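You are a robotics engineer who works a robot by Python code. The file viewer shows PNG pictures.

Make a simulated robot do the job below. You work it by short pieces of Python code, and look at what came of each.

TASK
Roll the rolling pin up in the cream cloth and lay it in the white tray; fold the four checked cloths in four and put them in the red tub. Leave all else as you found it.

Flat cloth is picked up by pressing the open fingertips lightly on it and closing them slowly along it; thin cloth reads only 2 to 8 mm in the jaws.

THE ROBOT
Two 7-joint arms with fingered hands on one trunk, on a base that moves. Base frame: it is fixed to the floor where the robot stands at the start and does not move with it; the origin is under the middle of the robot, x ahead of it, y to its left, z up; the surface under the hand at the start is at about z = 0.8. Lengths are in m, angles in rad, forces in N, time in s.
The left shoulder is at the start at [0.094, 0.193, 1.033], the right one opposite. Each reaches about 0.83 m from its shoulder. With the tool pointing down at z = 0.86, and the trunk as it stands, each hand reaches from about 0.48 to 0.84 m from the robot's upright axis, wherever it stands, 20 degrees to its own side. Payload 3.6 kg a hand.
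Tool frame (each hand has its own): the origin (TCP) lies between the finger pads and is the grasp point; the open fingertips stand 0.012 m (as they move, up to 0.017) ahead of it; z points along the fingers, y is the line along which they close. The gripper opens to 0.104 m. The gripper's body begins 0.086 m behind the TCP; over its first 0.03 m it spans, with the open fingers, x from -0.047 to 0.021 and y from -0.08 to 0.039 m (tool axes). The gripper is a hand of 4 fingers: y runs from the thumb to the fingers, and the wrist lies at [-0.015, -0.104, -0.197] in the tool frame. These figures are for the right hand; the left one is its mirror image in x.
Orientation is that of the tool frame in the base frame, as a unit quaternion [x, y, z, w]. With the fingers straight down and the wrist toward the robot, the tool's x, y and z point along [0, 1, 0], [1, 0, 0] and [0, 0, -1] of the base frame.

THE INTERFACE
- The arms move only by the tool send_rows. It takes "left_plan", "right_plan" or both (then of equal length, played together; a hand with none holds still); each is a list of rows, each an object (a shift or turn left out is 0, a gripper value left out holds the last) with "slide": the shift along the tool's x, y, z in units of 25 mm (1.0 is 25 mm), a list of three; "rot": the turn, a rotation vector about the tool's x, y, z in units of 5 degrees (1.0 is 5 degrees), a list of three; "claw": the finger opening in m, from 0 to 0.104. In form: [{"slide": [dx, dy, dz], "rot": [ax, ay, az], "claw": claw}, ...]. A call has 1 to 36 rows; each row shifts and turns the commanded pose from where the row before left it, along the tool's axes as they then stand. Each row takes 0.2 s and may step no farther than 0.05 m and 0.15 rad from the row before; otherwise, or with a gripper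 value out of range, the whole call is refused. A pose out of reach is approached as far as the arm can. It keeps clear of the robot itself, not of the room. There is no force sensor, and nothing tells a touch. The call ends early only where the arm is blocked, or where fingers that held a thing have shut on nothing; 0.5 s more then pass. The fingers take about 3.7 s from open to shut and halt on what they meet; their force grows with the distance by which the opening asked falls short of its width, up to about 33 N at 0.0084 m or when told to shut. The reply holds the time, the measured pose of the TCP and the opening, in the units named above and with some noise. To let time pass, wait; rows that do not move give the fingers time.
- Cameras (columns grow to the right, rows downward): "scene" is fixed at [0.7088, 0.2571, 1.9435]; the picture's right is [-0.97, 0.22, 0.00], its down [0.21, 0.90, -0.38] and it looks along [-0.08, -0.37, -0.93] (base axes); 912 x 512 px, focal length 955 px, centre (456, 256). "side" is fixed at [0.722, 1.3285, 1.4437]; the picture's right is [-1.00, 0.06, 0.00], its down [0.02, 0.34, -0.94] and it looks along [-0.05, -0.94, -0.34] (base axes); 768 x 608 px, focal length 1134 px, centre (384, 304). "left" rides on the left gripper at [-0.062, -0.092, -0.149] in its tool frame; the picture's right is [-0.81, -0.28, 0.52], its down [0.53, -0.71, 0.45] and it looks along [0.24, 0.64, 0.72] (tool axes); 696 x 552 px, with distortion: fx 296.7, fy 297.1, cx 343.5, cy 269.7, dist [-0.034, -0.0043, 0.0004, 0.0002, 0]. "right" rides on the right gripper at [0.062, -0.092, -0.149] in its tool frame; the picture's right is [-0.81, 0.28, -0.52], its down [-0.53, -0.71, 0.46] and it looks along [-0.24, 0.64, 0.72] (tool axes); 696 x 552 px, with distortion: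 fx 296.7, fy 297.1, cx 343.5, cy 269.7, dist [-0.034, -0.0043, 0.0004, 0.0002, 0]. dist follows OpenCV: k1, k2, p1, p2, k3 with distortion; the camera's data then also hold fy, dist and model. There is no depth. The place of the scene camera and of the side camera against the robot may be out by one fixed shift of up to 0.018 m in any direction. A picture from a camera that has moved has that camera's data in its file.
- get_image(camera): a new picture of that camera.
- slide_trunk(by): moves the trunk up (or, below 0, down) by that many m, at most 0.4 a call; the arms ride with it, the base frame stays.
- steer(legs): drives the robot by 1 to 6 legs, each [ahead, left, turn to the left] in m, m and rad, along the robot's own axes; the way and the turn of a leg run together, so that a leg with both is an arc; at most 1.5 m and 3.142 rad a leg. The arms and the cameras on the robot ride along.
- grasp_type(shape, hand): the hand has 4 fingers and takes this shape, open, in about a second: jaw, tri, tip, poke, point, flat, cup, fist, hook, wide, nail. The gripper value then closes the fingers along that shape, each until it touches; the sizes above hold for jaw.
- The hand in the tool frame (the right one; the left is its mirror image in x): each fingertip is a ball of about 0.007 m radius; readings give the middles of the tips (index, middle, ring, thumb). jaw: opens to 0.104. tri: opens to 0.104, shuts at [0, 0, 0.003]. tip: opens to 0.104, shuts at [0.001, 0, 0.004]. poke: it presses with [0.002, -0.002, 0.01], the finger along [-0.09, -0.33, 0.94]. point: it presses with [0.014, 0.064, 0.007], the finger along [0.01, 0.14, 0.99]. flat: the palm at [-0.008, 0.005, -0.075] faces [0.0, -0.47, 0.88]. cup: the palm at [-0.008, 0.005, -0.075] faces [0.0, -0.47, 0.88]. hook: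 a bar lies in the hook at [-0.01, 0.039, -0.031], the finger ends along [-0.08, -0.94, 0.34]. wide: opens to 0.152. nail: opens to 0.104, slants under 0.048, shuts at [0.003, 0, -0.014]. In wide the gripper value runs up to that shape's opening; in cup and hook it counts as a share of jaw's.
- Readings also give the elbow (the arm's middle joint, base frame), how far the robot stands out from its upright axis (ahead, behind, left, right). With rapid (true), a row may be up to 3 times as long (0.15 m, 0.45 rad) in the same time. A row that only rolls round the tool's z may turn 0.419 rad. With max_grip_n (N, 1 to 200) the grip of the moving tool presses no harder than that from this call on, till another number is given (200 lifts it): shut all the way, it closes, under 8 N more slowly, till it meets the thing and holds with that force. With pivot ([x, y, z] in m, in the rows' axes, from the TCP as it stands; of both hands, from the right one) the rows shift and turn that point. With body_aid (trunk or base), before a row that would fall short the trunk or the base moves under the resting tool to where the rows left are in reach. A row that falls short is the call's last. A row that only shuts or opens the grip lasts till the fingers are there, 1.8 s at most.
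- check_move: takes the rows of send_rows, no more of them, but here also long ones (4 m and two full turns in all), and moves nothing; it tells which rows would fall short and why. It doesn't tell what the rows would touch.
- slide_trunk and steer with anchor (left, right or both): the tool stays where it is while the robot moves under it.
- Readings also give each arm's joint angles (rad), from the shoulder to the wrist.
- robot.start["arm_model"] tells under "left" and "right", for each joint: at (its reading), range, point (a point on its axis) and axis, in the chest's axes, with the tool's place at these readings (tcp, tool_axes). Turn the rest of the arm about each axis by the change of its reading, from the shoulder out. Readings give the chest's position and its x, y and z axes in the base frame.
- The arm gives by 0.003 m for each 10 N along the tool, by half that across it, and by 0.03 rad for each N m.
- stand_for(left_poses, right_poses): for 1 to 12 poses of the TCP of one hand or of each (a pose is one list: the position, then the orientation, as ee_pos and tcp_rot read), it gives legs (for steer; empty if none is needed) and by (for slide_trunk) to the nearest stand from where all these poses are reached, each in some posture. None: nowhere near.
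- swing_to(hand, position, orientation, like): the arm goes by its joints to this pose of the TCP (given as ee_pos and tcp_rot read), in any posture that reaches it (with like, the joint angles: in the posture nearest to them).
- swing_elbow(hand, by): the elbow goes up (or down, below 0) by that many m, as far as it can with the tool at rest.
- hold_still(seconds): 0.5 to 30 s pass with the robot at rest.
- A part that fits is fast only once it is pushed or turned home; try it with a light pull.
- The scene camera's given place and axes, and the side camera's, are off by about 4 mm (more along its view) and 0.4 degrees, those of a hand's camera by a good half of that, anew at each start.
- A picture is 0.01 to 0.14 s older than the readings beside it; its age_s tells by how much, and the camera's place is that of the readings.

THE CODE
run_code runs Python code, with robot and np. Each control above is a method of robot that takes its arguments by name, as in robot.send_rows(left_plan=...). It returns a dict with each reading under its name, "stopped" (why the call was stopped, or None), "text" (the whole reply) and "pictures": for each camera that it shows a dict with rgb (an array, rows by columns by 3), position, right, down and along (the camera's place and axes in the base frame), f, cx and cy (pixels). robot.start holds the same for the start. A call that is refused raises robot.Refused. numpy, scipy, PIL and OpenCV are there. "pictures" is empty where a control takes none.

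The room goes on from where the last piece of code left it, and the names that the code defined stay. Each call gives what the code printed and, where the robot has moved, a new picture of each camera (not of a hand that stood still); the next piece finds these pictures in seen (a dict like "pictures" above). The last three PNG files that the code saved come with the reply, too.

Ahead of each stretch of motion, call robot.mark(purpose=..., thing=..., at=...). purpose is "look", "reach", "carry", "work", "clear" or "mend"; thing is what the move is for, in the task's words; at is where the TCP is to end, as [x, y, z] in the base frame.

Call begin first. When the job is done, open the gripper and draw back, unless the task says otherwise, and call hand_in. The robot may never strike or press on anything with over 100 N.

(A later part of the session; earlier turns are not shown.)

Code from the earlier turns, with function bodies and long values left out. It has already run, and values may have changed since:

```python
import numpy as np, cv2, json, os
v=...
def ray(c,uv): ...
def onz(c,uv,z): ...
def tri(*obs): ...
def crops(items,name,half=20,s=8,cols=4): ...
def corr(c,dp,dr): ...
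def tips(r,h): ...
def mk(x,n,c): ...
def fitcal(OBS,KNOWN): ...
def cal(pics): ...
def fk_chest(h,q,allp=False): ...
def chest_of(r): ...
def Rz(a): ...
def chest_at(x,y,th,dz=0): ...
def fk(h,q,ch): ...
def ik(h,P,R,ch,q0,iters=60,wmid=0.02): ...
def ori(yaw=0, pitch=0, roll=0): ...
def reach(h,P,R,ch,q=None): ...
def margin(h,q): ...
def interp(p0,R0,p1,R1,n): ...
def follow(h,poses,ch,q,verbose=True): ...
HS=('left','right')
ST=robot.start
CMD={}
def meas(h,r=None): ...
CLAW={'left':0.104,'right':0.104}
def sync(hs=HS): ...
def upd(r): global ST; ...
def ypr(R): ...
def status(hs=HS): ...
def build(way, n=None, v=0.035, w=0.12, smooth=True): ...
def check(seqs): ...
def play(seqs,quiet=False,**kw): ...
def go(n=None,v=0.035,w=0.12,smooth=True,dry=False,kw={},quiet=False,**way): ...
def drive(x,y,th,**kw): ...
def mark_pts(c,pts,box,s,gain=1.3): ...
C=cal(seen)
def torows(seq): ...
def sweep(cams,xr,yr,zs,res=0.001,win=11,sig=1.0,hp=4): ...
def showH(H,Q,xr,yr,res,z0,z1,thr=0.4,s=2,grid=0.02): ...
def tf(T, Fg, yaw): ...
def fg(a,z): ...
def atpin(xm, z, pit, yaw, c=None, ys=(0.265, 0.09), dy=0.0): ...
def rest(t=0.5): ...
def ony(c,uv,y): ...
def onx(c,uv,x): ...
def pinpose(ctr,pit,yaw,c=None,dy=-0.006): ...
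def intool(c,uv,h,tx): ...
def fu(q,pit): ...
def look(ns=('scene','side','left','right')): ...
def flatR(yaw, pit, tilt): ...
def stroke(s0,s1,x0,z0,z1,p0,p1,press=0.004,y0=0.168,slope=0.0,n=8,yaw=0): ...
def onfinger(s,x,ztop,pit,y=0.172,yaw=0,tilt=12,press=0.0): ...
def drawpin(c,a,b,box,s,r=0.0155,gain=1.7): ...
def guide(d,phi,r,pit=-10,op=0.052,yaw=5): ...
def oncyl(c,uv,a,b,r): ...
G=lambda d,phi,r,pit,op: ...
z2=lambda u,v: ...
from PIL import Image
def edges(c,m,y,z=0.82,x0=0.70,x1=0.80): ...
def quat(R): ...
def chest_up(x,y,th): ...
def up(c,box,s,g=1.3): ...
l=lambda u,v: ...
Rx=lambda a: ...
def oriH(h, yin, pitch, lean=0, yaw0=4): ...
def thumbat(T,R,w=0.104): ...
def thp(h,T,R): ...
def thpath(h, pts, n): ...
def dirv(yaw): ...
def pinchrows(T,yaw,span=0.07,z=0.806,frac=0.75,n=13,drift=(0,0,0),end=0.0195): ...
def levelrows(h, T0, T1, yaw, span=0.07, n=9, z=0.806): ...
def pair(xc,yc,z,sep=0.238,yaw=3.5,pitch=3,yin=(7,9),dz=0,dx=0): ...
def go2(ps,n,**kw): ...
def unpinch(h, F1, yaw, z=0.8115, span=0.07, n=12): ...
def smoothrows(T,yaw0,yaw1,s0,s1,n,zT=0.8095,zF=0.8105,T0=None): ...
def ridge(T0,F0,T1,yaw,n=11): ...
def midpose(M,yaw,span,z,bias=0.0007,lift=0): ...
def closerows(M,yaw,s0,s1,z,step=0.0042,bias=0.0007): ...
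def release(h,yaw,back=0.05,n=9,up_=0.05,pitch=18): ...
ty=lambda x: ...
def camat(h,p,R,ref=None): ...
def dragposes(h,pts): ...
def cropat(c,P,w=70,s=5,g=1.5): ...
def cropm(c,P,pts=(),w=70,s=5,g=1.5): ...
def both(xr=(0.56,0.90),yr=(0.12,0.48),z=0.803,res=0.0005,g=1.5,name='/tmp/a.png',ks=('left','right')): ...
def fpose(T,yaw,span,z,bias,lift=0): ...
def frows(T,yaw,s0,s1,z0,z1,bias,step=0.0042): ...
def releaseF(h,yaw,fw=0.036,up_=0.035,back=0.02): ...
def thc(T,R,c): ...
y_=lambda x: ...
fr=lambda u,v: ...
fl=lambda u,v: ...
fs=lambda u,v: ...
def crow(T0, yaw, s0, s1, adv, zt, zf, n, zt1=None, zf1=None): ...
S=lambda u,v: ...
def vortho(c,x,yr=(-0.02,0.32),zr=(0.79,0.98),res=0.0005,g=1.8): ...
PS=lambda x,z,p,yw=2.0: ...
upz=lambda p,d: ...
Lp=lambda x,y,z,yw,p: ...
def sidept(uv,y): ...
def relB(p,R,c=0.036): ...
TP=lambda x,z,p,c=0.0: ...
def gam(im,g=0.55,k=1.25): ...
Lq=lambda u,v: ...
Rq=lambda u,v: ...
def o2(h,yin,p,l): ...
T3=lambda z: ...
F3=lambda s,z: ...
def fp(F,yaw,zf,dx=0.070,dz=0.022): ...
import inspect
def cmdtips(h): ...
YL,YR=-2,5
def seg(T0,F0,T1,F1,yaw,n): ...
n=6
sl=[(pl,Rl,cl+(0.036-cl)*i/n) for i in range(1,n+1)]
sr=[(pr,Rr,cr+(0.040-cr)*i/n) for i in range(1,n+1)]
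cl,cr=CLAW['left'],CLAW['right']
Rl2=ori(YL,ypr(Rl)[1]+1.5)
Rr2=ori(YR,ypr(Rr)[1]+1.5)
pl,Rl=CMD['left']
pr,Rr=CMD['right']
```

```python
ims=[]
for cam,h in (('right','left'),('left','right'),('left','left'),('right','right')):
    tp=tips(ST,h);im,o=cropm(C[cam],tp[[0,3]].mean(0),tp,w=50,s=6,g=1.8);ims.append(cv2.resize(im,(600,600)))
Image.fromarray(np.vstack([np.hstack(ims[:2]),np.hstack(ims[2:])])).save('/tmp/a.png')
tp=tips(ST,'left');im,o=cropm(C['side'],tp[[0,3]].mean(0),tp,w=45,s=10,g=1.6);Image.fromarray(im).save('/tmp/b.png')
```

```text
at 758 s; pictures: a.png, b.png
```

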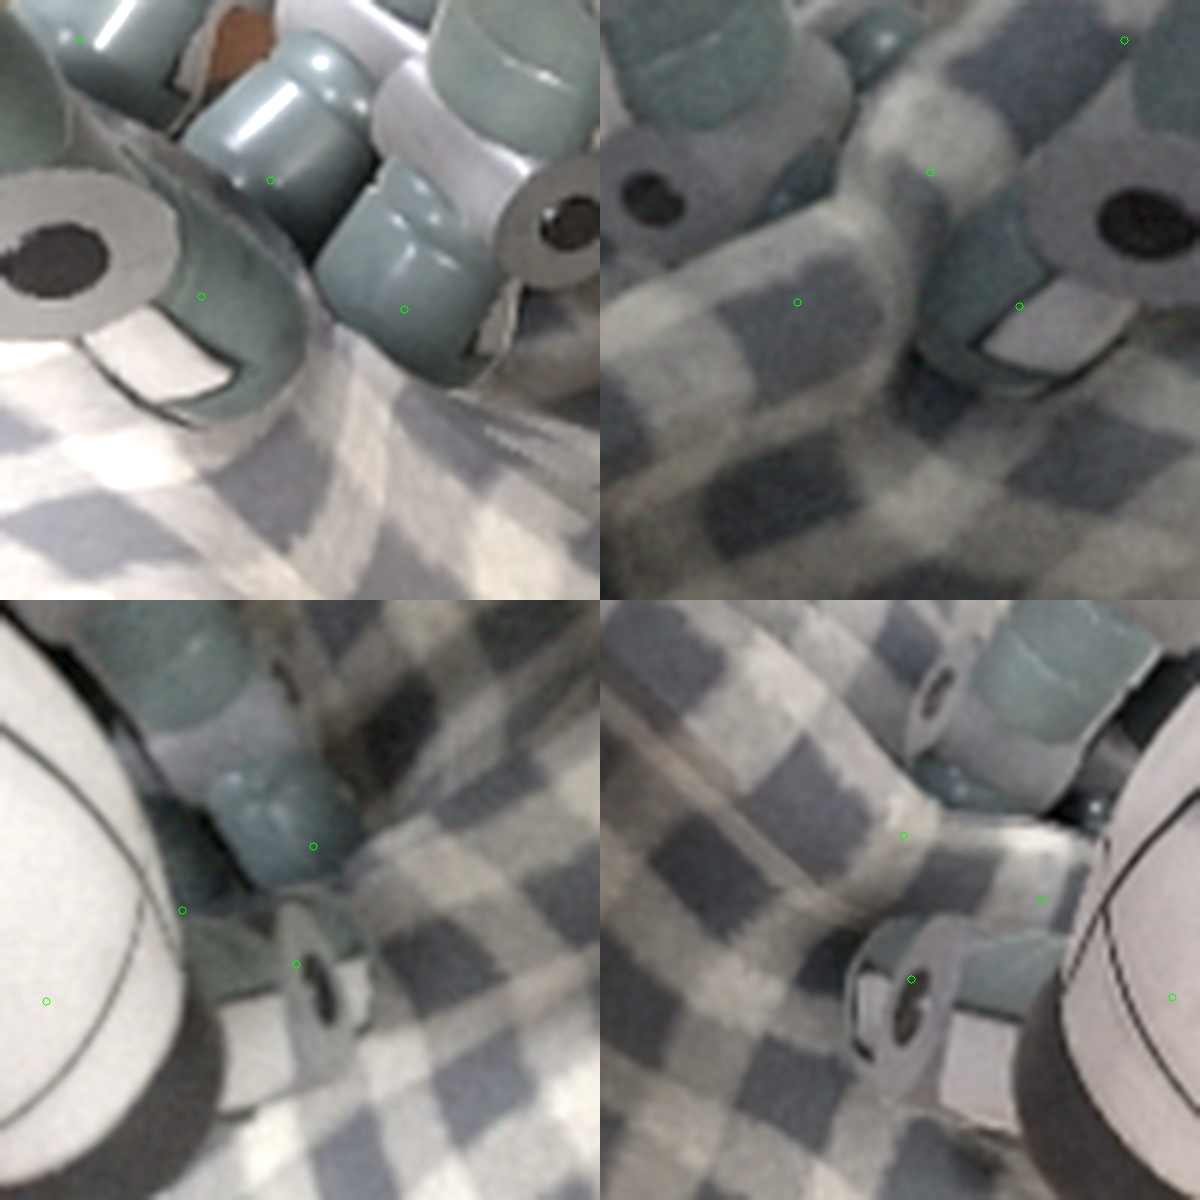

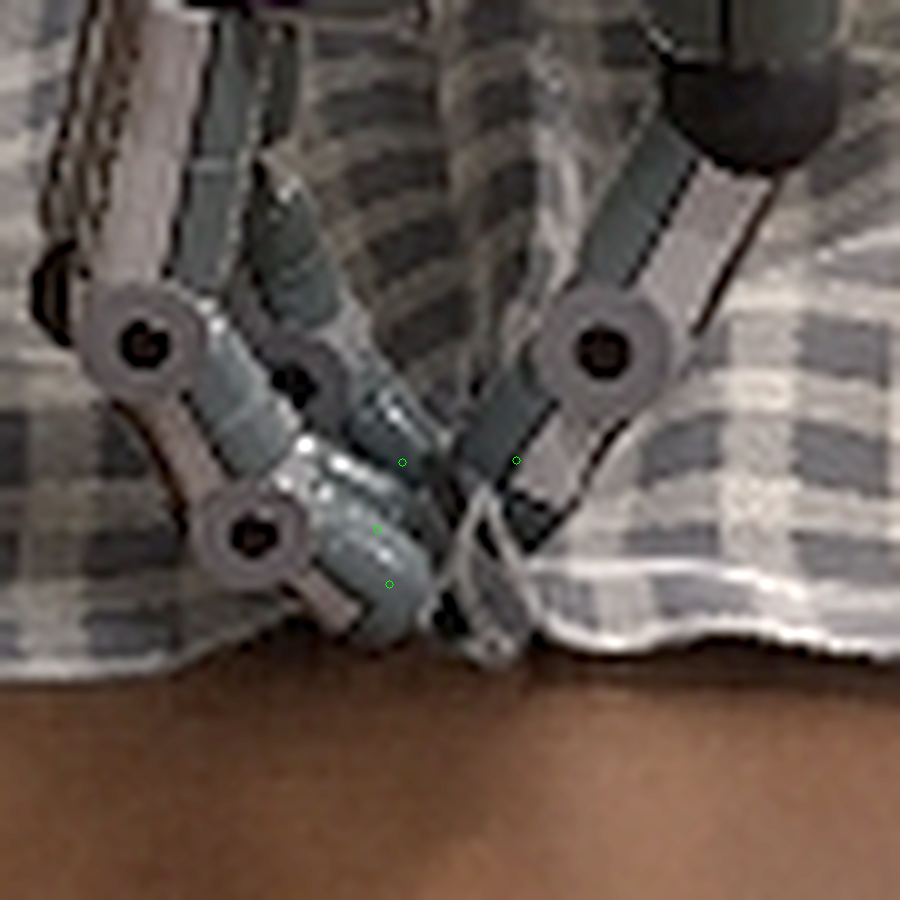

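```python
pl,Rl=CMD['left'];pr,Rr=CMD['right']
robot.mark(purpose='work',thing='grey checked cloth',at=[float(pl[0]),float(pl[1]),0.836])
go(left=[(pl+[0,0,0.005],Rl,0.0),(pl+[0,0,0.025],Rl,0.0)],right=[(pr+[0,0,0.005],Rr,0.0),(pr+[0,0,0.025],Rr,0.0)],n=[2,3],kw=dict(max_grip_n=14))
for h in HS: print(h,tips(ST,h).round(4))
look()
def zoom4():
    ims=[]
    for cam,h in (('right','left'),('left','right'),('left','left'),('right','right')):
        tp=tips(ST,h);im,o=cropm(C[cam],tp[[0,3]].mean(0),tp,w=60,s=5,g=1.8);ims.append(cv2.resize(im,(600,600)))
    Image.fromarray(np.vstack([np.hstack(ims[:2]),np.hstack(ims[2:])])).save('/tmp/a.png')
zoom4()
Image.fromarray(gam(C['side']['rgb'][380:540,130:430],0.8)).resize((1200,640),Image.LANCZOS).save('/tmp/s.png')
```

```text
rows 5
t=759.5 stopped=None base=[0.159, 0.0266, 0.069]
  left [0.7666 0.1671 0.836 ] ypr [-2.2  1.9  0.3] meas-cmd mm [-0.4 -0.2  0.3] deg [ 0.3  0.1 -0.2] w 0.0079 q [ 1.98  0.68 -1.29  1.81  0.87 -1.37  1.  ] elb [0.487, 0.416, 0.983]
  right [ 0.7707 -0.0239  0.8349] ypr [5.1 1.7 0.3] meas-cmd mm [ 0.6 -0.3 -0.3] deg [0.3 0.  0.1] w 0.0055 q [ 1.95  0.64 -1.26  1.83 -2.33  1.46 -2.05] elb [0.536, -0.304, 0.974]
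left [[0.7769 0.1606 0.8321]
 [0.7763 0.178  0.8345]
 [0.7747 0.1953 0.8368]
 [0.7643 0.166  0.836 ]]
right [[ 0.7803 -0.0183  0.8302]
 [ 0.7801 -0.0343  0.8321]
 [ 0.7781 -0.0516  0.8347]
 [ 0.766  -0.0245  0.834 ]]
at 760 s; pictures: scene, right, left, side, a.png, s.png
```

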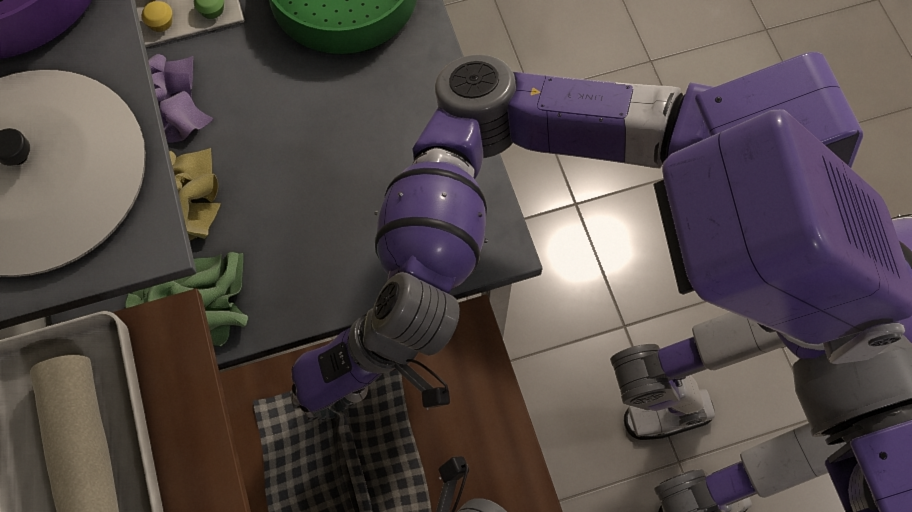

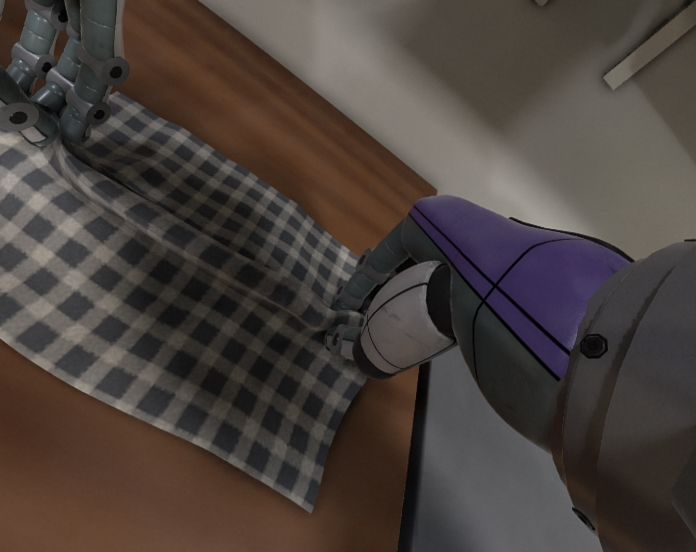

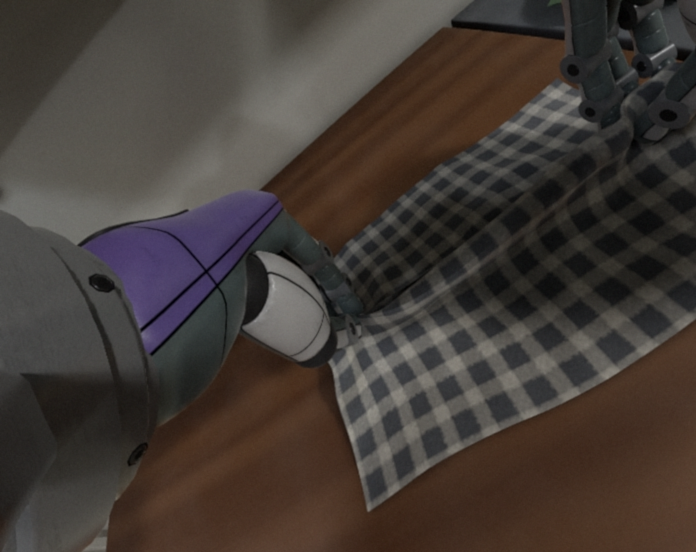

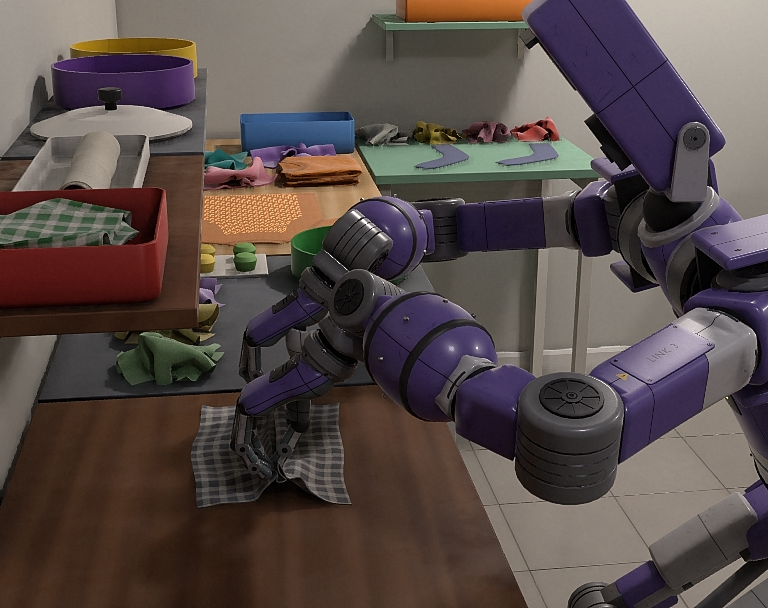

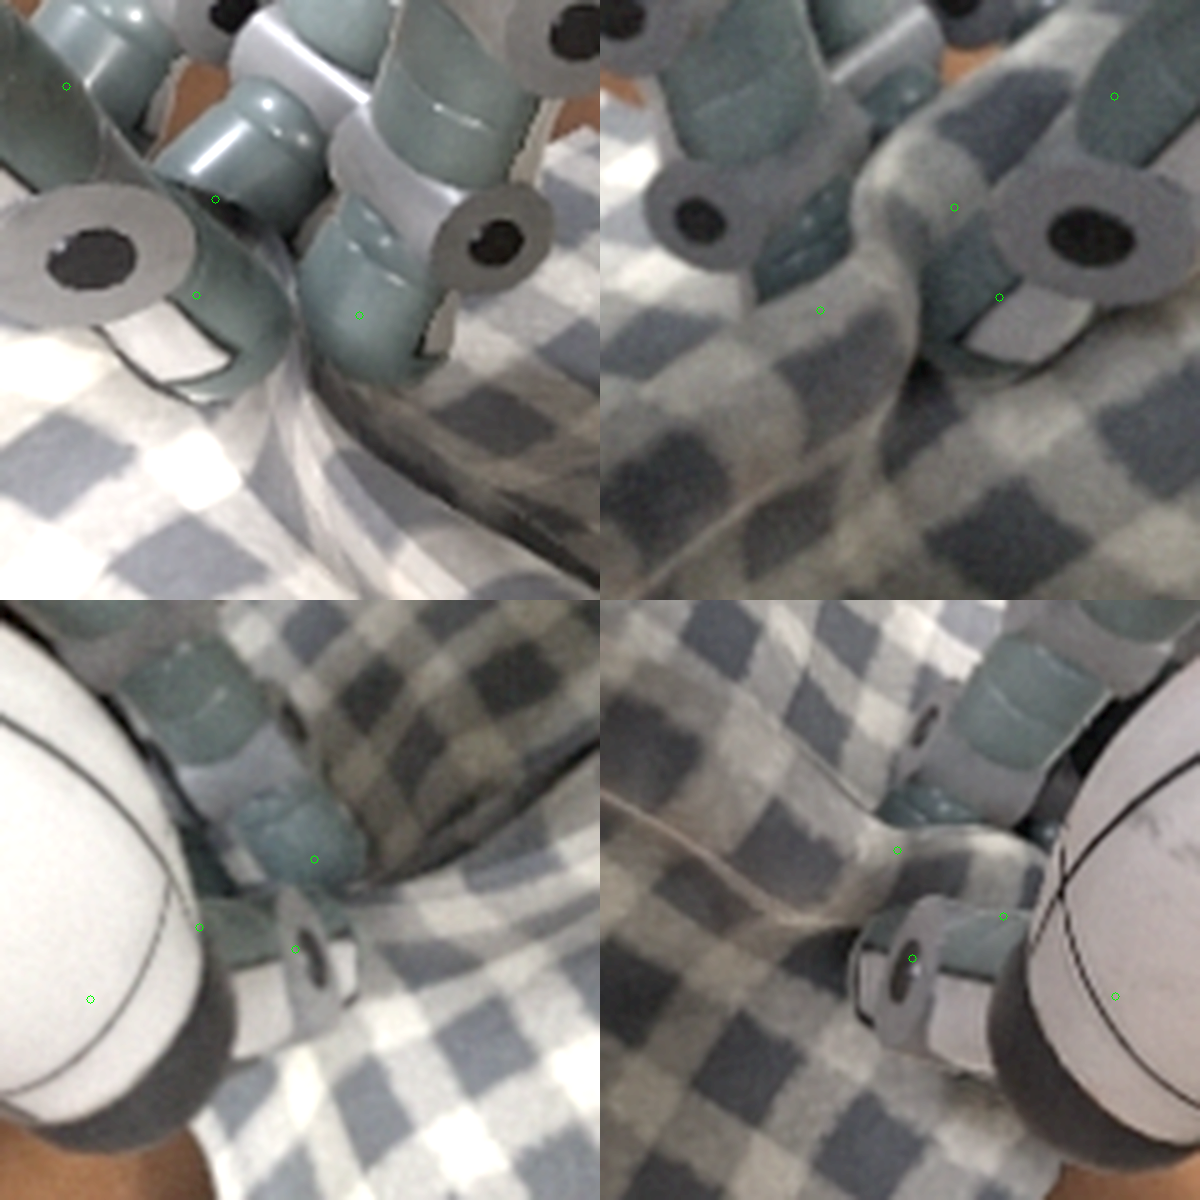

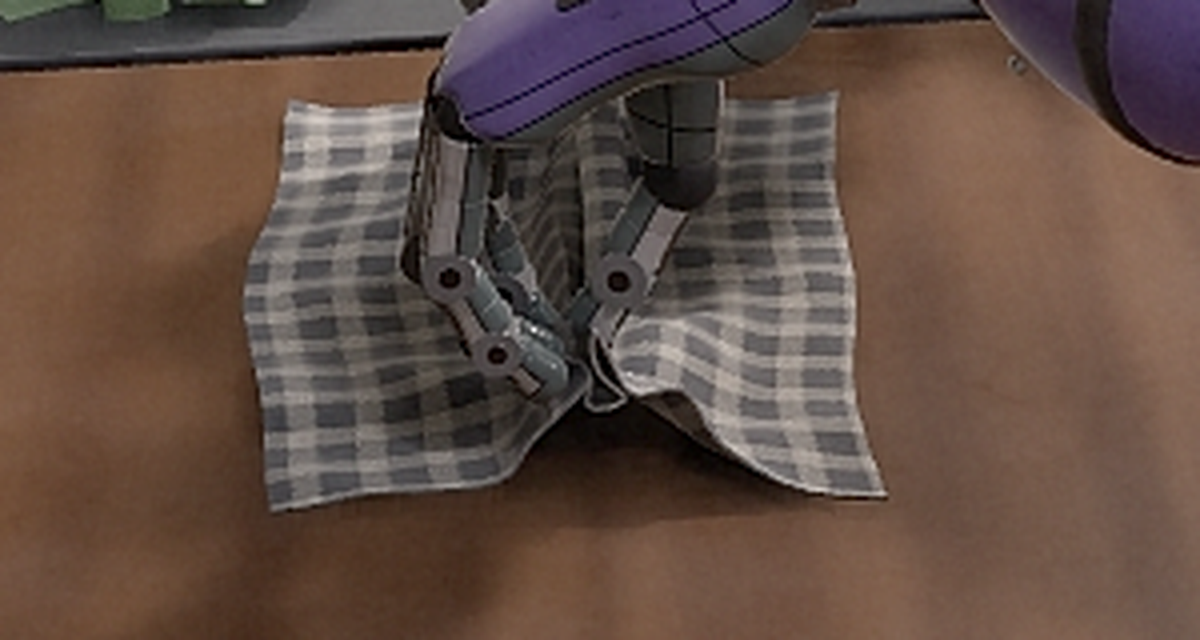

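```python
robot.mark(purpose='work',thing='grey checked cloth',at=[0.768,0.167,0.935])
YAW=1.0
ps=[pair(0.768,0.072,0.88,0.191,YAW,5,(3,4)),pair(0.768,0.072,0.933,0.191,YAW,12,(3,4))]
print(ps[0][0][0],ps[0][1][0])
go2(ps,[4,5])
look()
zoom4()
Image.fromarray(gam(C['side']['rgb'][340:540,130:430],0.8)).resize((1200,800),Image.LANCZOS).save('/tmp/s.png')
```

```text
[0.7663 0.1675 0.88  ] [ 0.7697 -0.0235  0.88  ]
rows 9
t=761.9 stopped=None base=[0.159, 0.0266, 0.069]
  left [0.7661 0.1673 0.9332] ypr [-2.1 12.   0.2] meas-cmd mm [-0.2 -0.2  0.2] deg [ 0.2 -0.  -0.1] w 0.0079 q [ 2.12  0.71 -1.22  1.93  0.86 -1.44  1.04] elb [0.484, 0.425, 1.018]
  right [ 0.77   -0.0238  0.9332] ypr [ 5.1 11.9  0. ] meas-cmd mm [ 0.3 -0.3  0.2] deg [0.  0.1 0.1] w 0.0037 q [ 2.09  0.66 -1.19  1.95 -2.34  1.56 -2.02] elb [0.538, -0.31, 1.012]
at 764 s; pictures: scene, right, left, side, a.png, s.png
```

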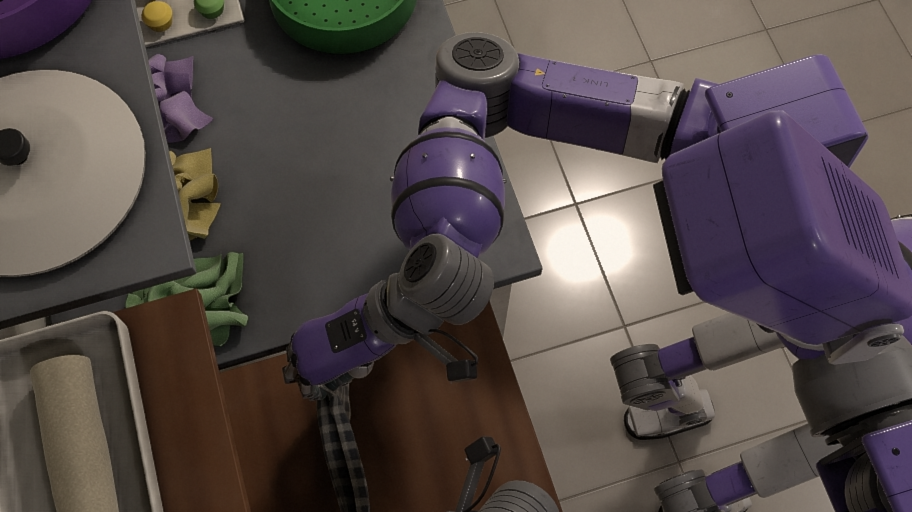

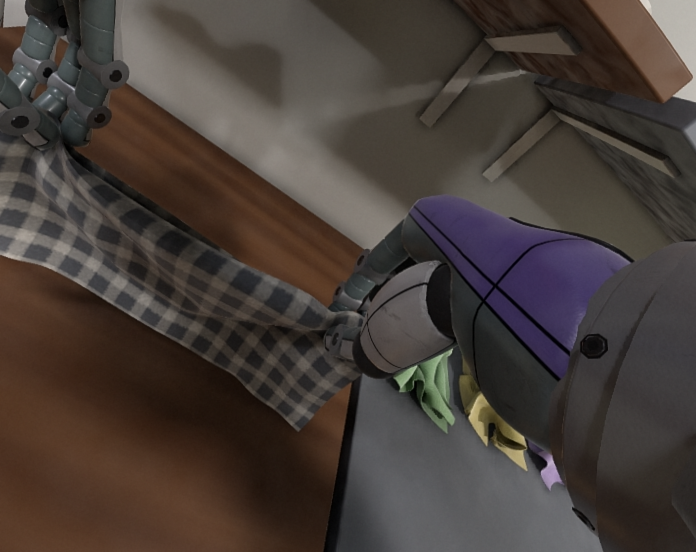

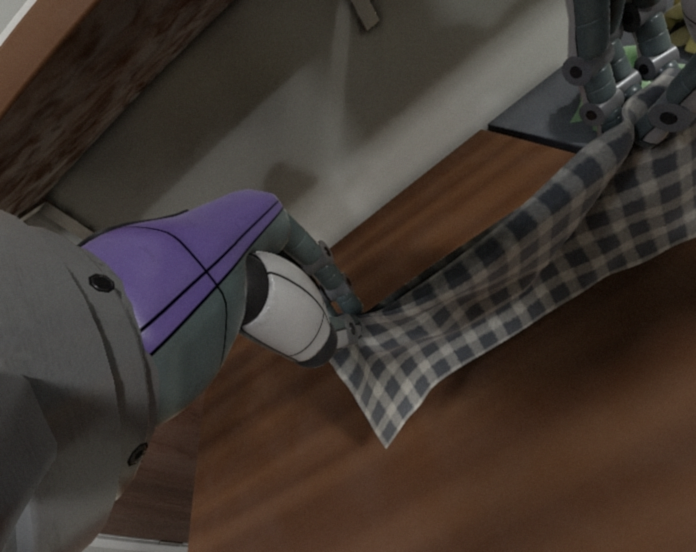

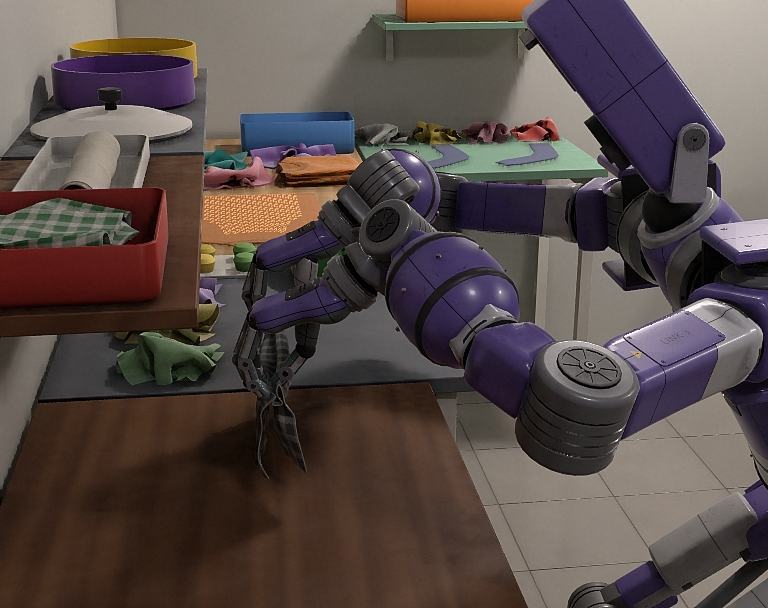

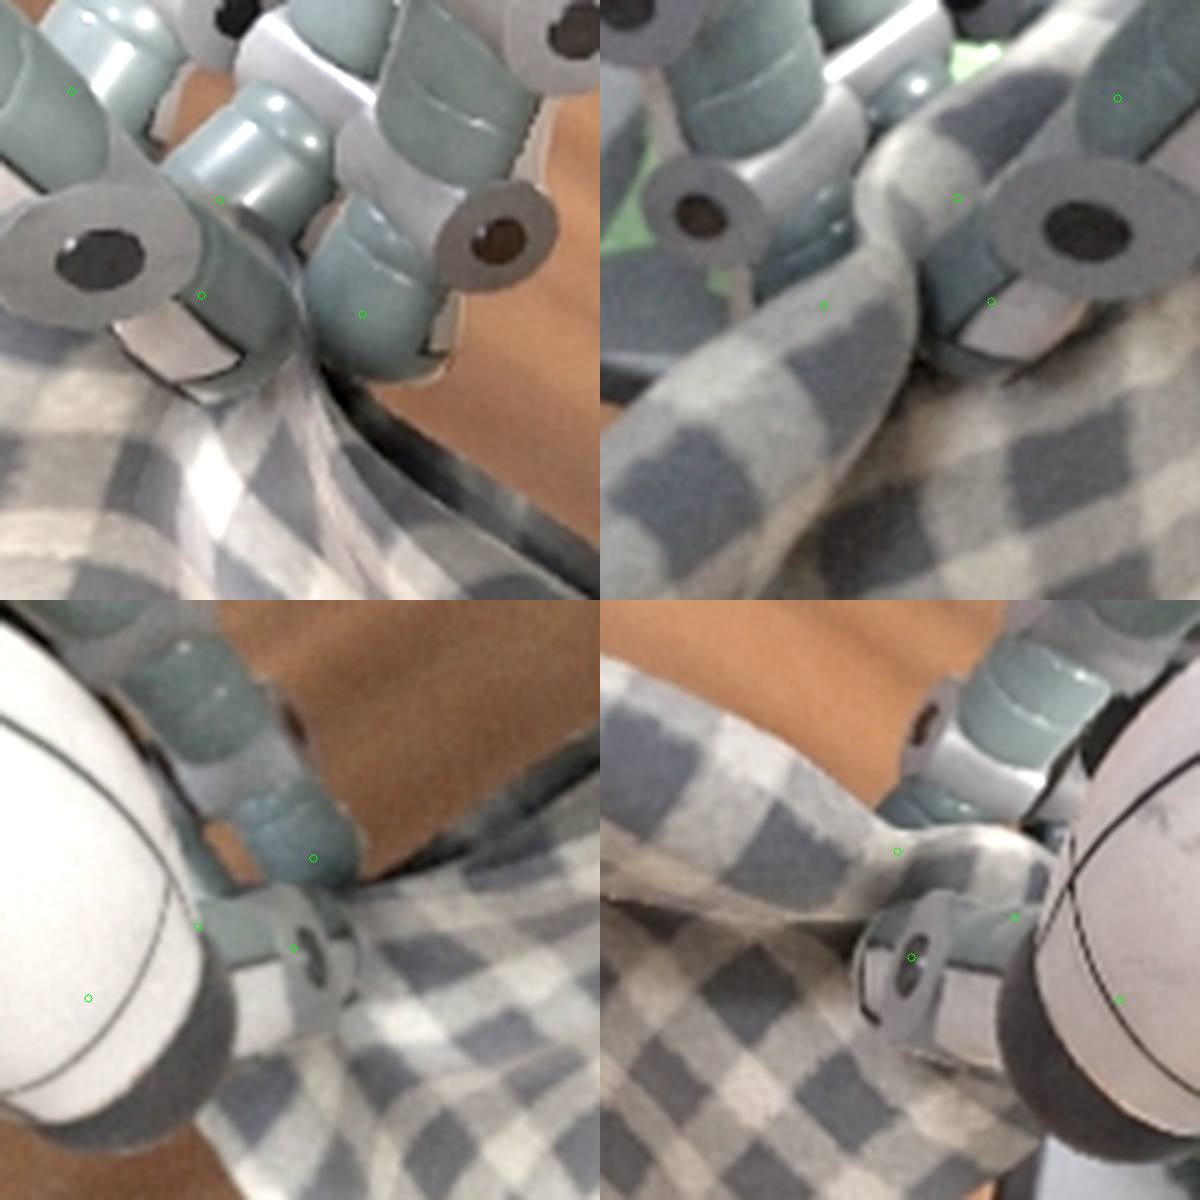

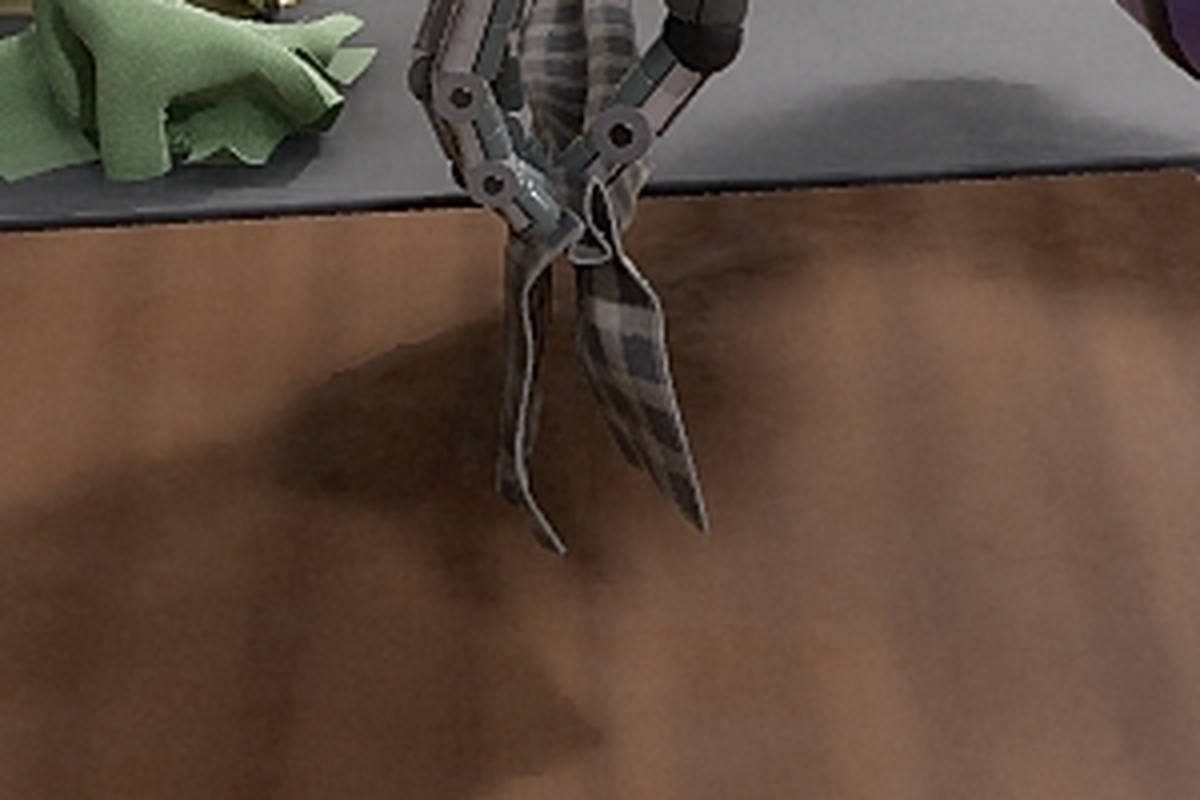

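```python
print('far-left',sidept((130+563/4,340+552/4),0.198),'near-left',sidept((130+706/4,340+532/4),0.198))
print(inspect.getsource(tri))
print('near-left',tri([(C['side'],(130+706/4,340+532/4)),(C['left'],(386,447))]))
o,v=ray(C['right'],(300,431))
for y in (-0.05,-0.056,-0.062): print('near-right',o+v*(y-o[1])/v[1])
Image.fromarray(gam(C['scene']['rgb'][340:512,260:440],0.6)).resize((900,860),Image.LANCZOS).save('/tmp/b.png')
Image.fromarray(np.hstack([gam(C['left']['rgb'][60:480,280:696],0.7),gam(C['right']['rgb'][60:480,0:416],0.7)])).resize((1664,840),Image.LANCZOS).save('/tmp/h.png')
```

```text
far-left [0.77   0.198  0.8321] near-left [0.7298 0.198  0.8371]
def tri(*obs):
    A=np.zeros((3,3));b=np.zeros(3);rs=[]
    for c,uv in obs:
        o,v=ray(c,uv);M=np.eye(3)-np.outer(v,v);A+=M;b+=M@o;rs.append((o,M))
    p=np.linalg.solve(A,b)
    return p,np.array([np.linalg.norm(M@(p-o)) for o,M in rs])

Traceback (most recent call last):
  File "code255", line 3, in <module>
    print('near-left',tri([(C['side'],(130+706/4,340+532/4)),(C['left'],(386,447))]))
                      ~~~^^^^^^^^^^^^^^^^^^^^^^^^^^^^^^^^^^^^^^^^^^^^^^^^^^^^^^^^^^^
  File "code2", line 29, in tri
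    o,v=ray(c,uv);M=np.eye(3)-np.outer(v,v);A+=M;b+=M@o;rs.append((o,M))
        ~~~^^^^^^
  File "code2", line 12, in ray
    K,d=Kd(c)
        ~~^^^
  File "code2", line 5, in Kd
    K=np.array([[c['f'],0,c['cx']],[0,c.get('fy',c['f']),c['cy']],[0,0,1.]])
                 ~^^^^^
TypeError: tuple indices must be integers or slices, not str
at 764 s; pictures: none, as the robot has not moved
```

```python
print('near-left',tri((C['side'],(130+706/4,340+532/4)),(C['left'],(386,447))))
o,v=ray(C['right'],(300,431))
for y in (-0.05,-0.056,-0.062): print('near-right',o+v*(y-o[1])/v[1])
Image.fromarray(gam(C['scene']['rgb'][340:512,260:440],0.6)).resize((900,860),Image.LANCZOS).save('/tmp/b.png')
Image.fromarray(np.hstack([gam(C['left']['rgb'][60:480,280:696],0.7),gam(C['right']['rgb'][60:480,0:416],0.7)])).resize((1664,840),Image.LANCZOS).save('/tmp/h.png')
```

```text
near-left (array([0.7295, 0.2043, 0.8404]), array([0.0002, 0.0002]))
near-right [ 0.7408 -0.05    0.8593]
near-right [ 0.7482 -0.056   0.8436]
near-right [ 0.7556 -0.062   0.8279]
at 764 s; pictures: b.png, h.png
```

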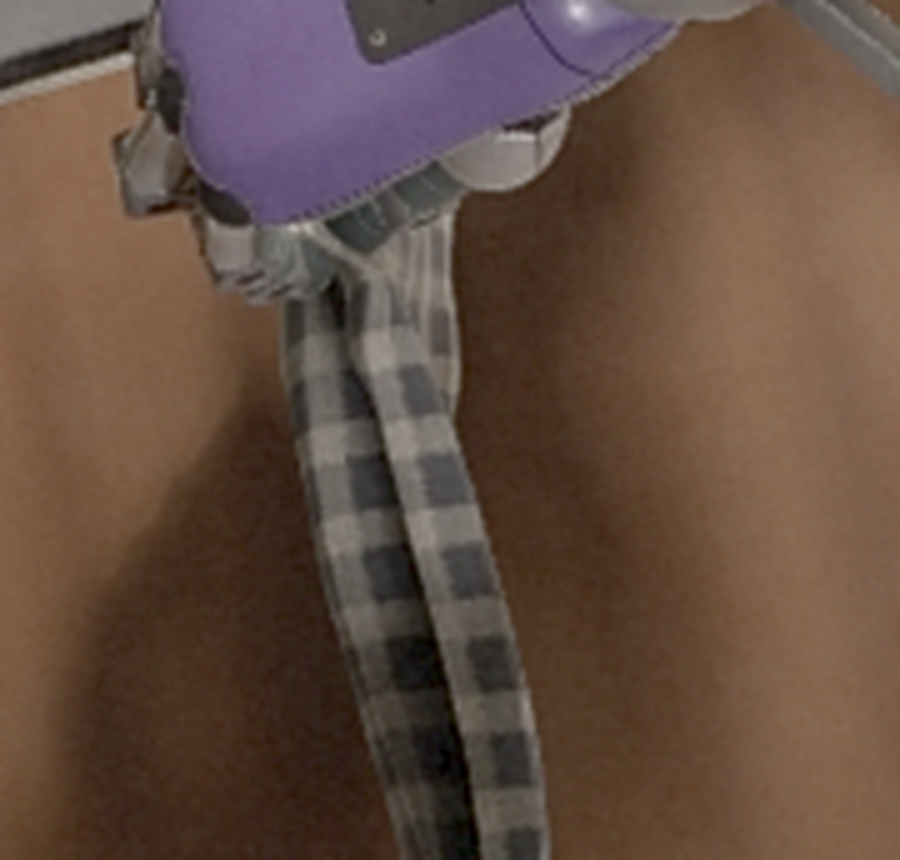

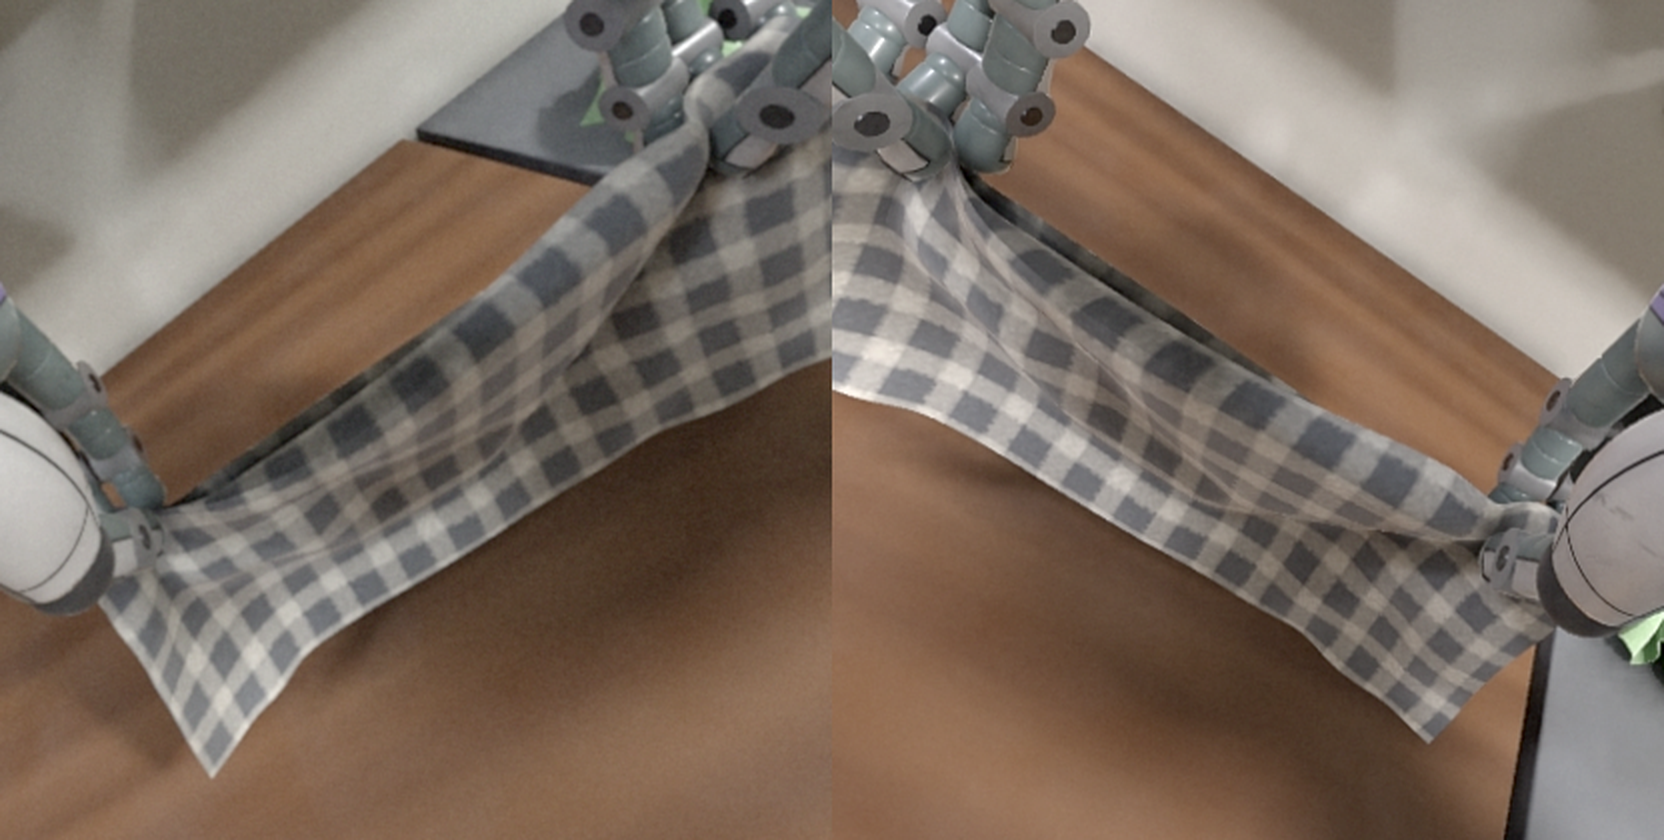

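```python
robot.mark(purpose='work',thing='grey checked cloth',at=[0.706,0.167,0.826])
P_=lambda x,z,p:pair(x,0.072,z,0.192,YAW,p,(3,4))
ps=[P_(0.826,0.924,15),P_(0.814,0.908,17),P_(0.786,0.892,19),P_(0.752,0.866,22),P_(0.708,0.827,25)]
go2(ps,[5,3,3,3,4],dry=True)
go2(ps,[5,3,3,3,4])
look()
Image.fromarray(gam(C['side']['rgb'][380:540,150:450],0.8)).resize((1200,640),Image.LANCZOS).save('/tmp/s.png')
both(xr=(0.62,0.88),yr=(-0.10,0.25),z=0.805,res=0.0006,g=1.6,name='/tmp/a.png',ks=('scene','left','right'))
```

```text
rows 18 every row is in reach
left fingertips at the last pose, as now bent (base frame): [[0.717, 0.161, 0.828], [0.715, 0.178, 0.829], [0.713, 0.195, 0.83], [0.703, 0.167, 0.826]]
right fingertips at the last pose, as now bent (base frame): [[0.718, -0.018, 0.826], [0.719, -0.035, 0.827], [0.716, -0.052, 0.828], [0.706, -0.025, 0.823]]
rows 18
t=767.6 stopped=None base=[0.159, 0.0266, 0.069]
  left [0.7061 0.1678 0.827 ] ypr [-1.9 25.1  0. ] meas-cmd mm [-0.2 -0.2  0. ] deg [ 0.  -0.1  0.1] w 0.0079 q [ 1.77  0.88 -1.36  2.3   0.23 -1.36  1.36] elb [0.431, 0.461, 0.945]
  right [ 0.7102 -0.024   0.8267] ypr [ 5.1 24.9  0.2] meas-cmd mm [ 0.5 -0.  -0.3] deg [0.2 0.2 0.2] w 0.0037 q [ 2.15  0.77 -1.79  2.31 -2.86  1.46 -1.44] elb [0.52, -0.34, 1.014]
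at 768 s; pictures: scene, right, left, side, s.png, a.png
```

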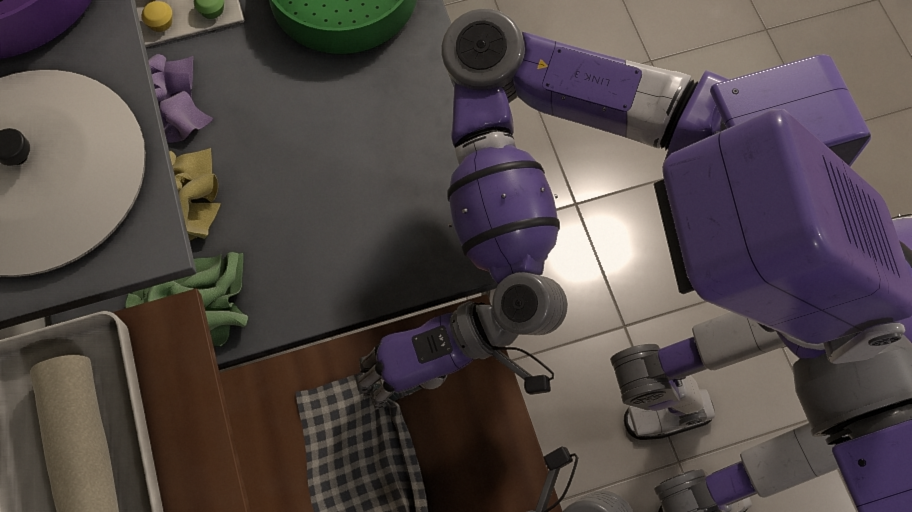

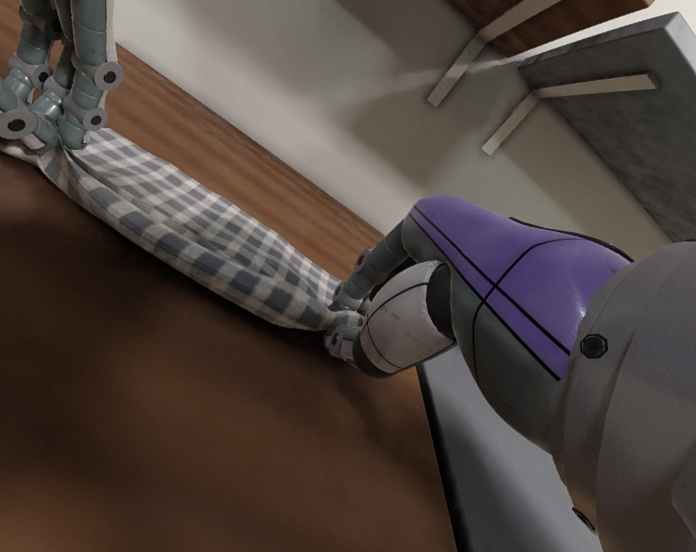

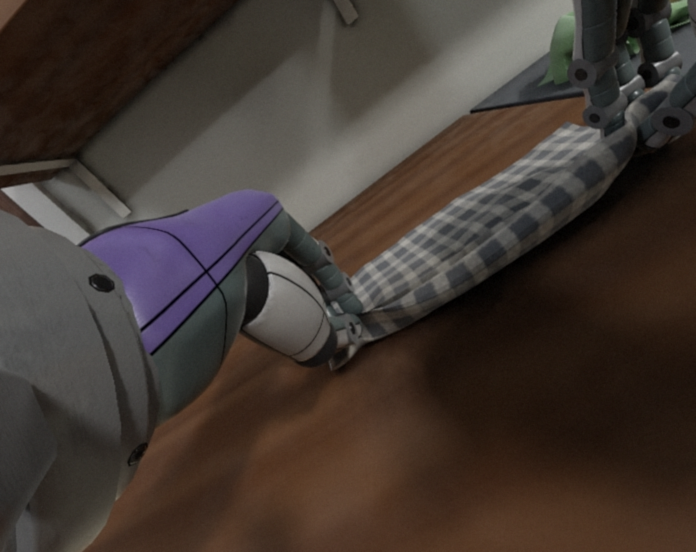

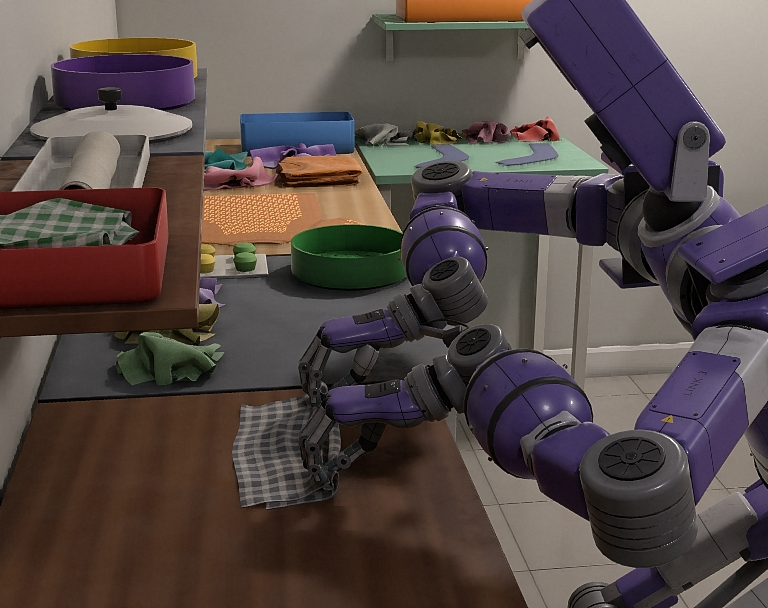

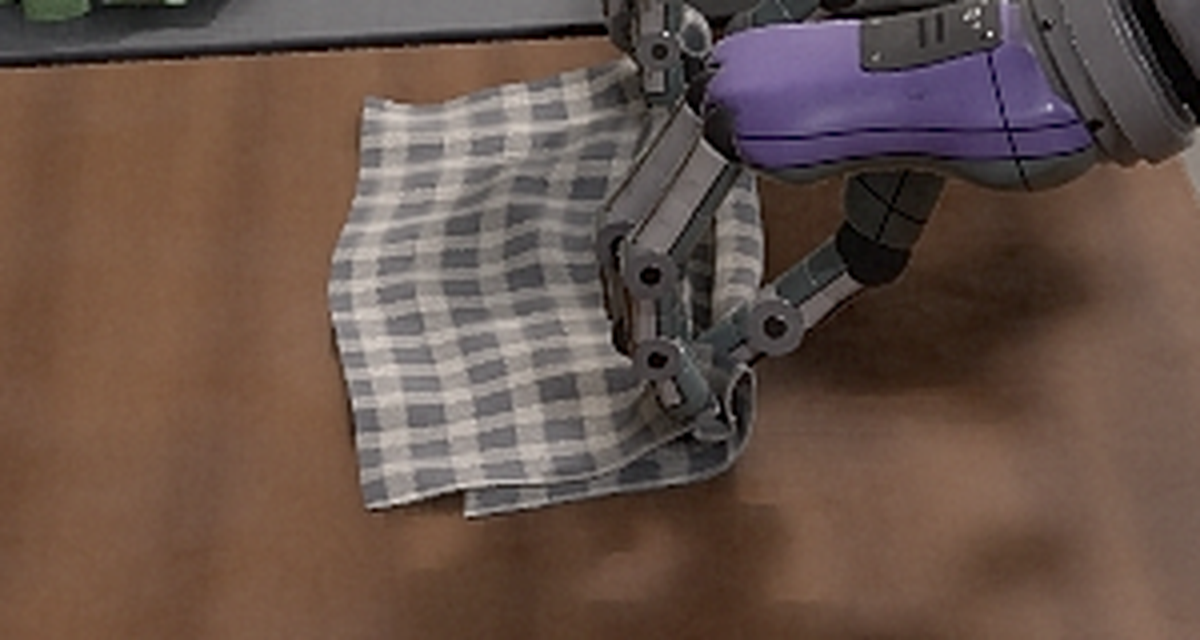

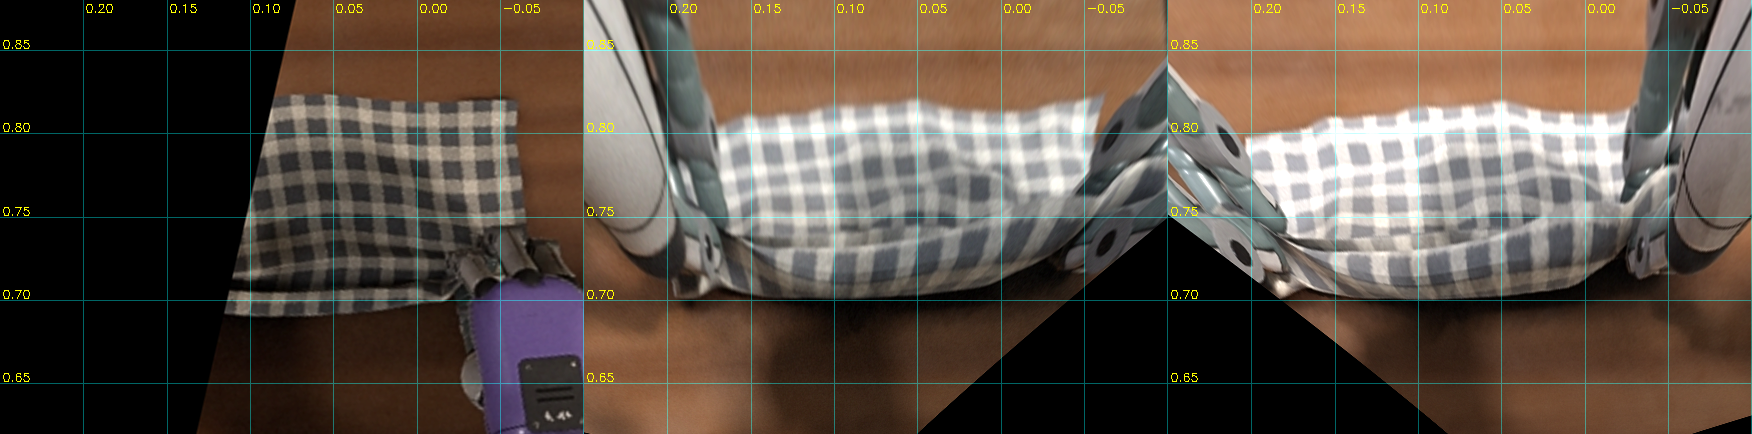

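```python
Image.fromarray(gam(C['scene']['rgb'][355:455,285:425],0.6)).resize((1260,900),Image.LANCZOS).save('/tmp/b.png')
Image.fromarray(gam(C['side']['rgb'][385:520,220:360],0.7)).resize((980,945),Image.LANCZOS).save('/tmp/s.png')
print(sidept((150+366/4,380+510/4),0.198),sidept((150+466/4,380+517/4),0.2))
ps=[P_(0.686,0.824,24)]
go2(ps,[3],dry=True)
```

```text
[0.8043 0.198  0.7955] [0.7761 0.2    0.7934]
rows 3 every row is in reach
left fingertips at the last pose, as now bent (base frame): [[0.695, 0.161, 0.825], [0.693, 0.178, 0.826], [0.691, 0.195, 0.827], [0.681, 0.167, 0.823]]
right fingertips at the last pose, as now bent (base frame): [[0.696, -0.018, 0.823], [0.697, -0.035, 0.824], [0.694, -0.052, 0.825], [0.684, -0.025, 0.82]]
at 768 s; pictures: scene, side, b.png, s.png
```

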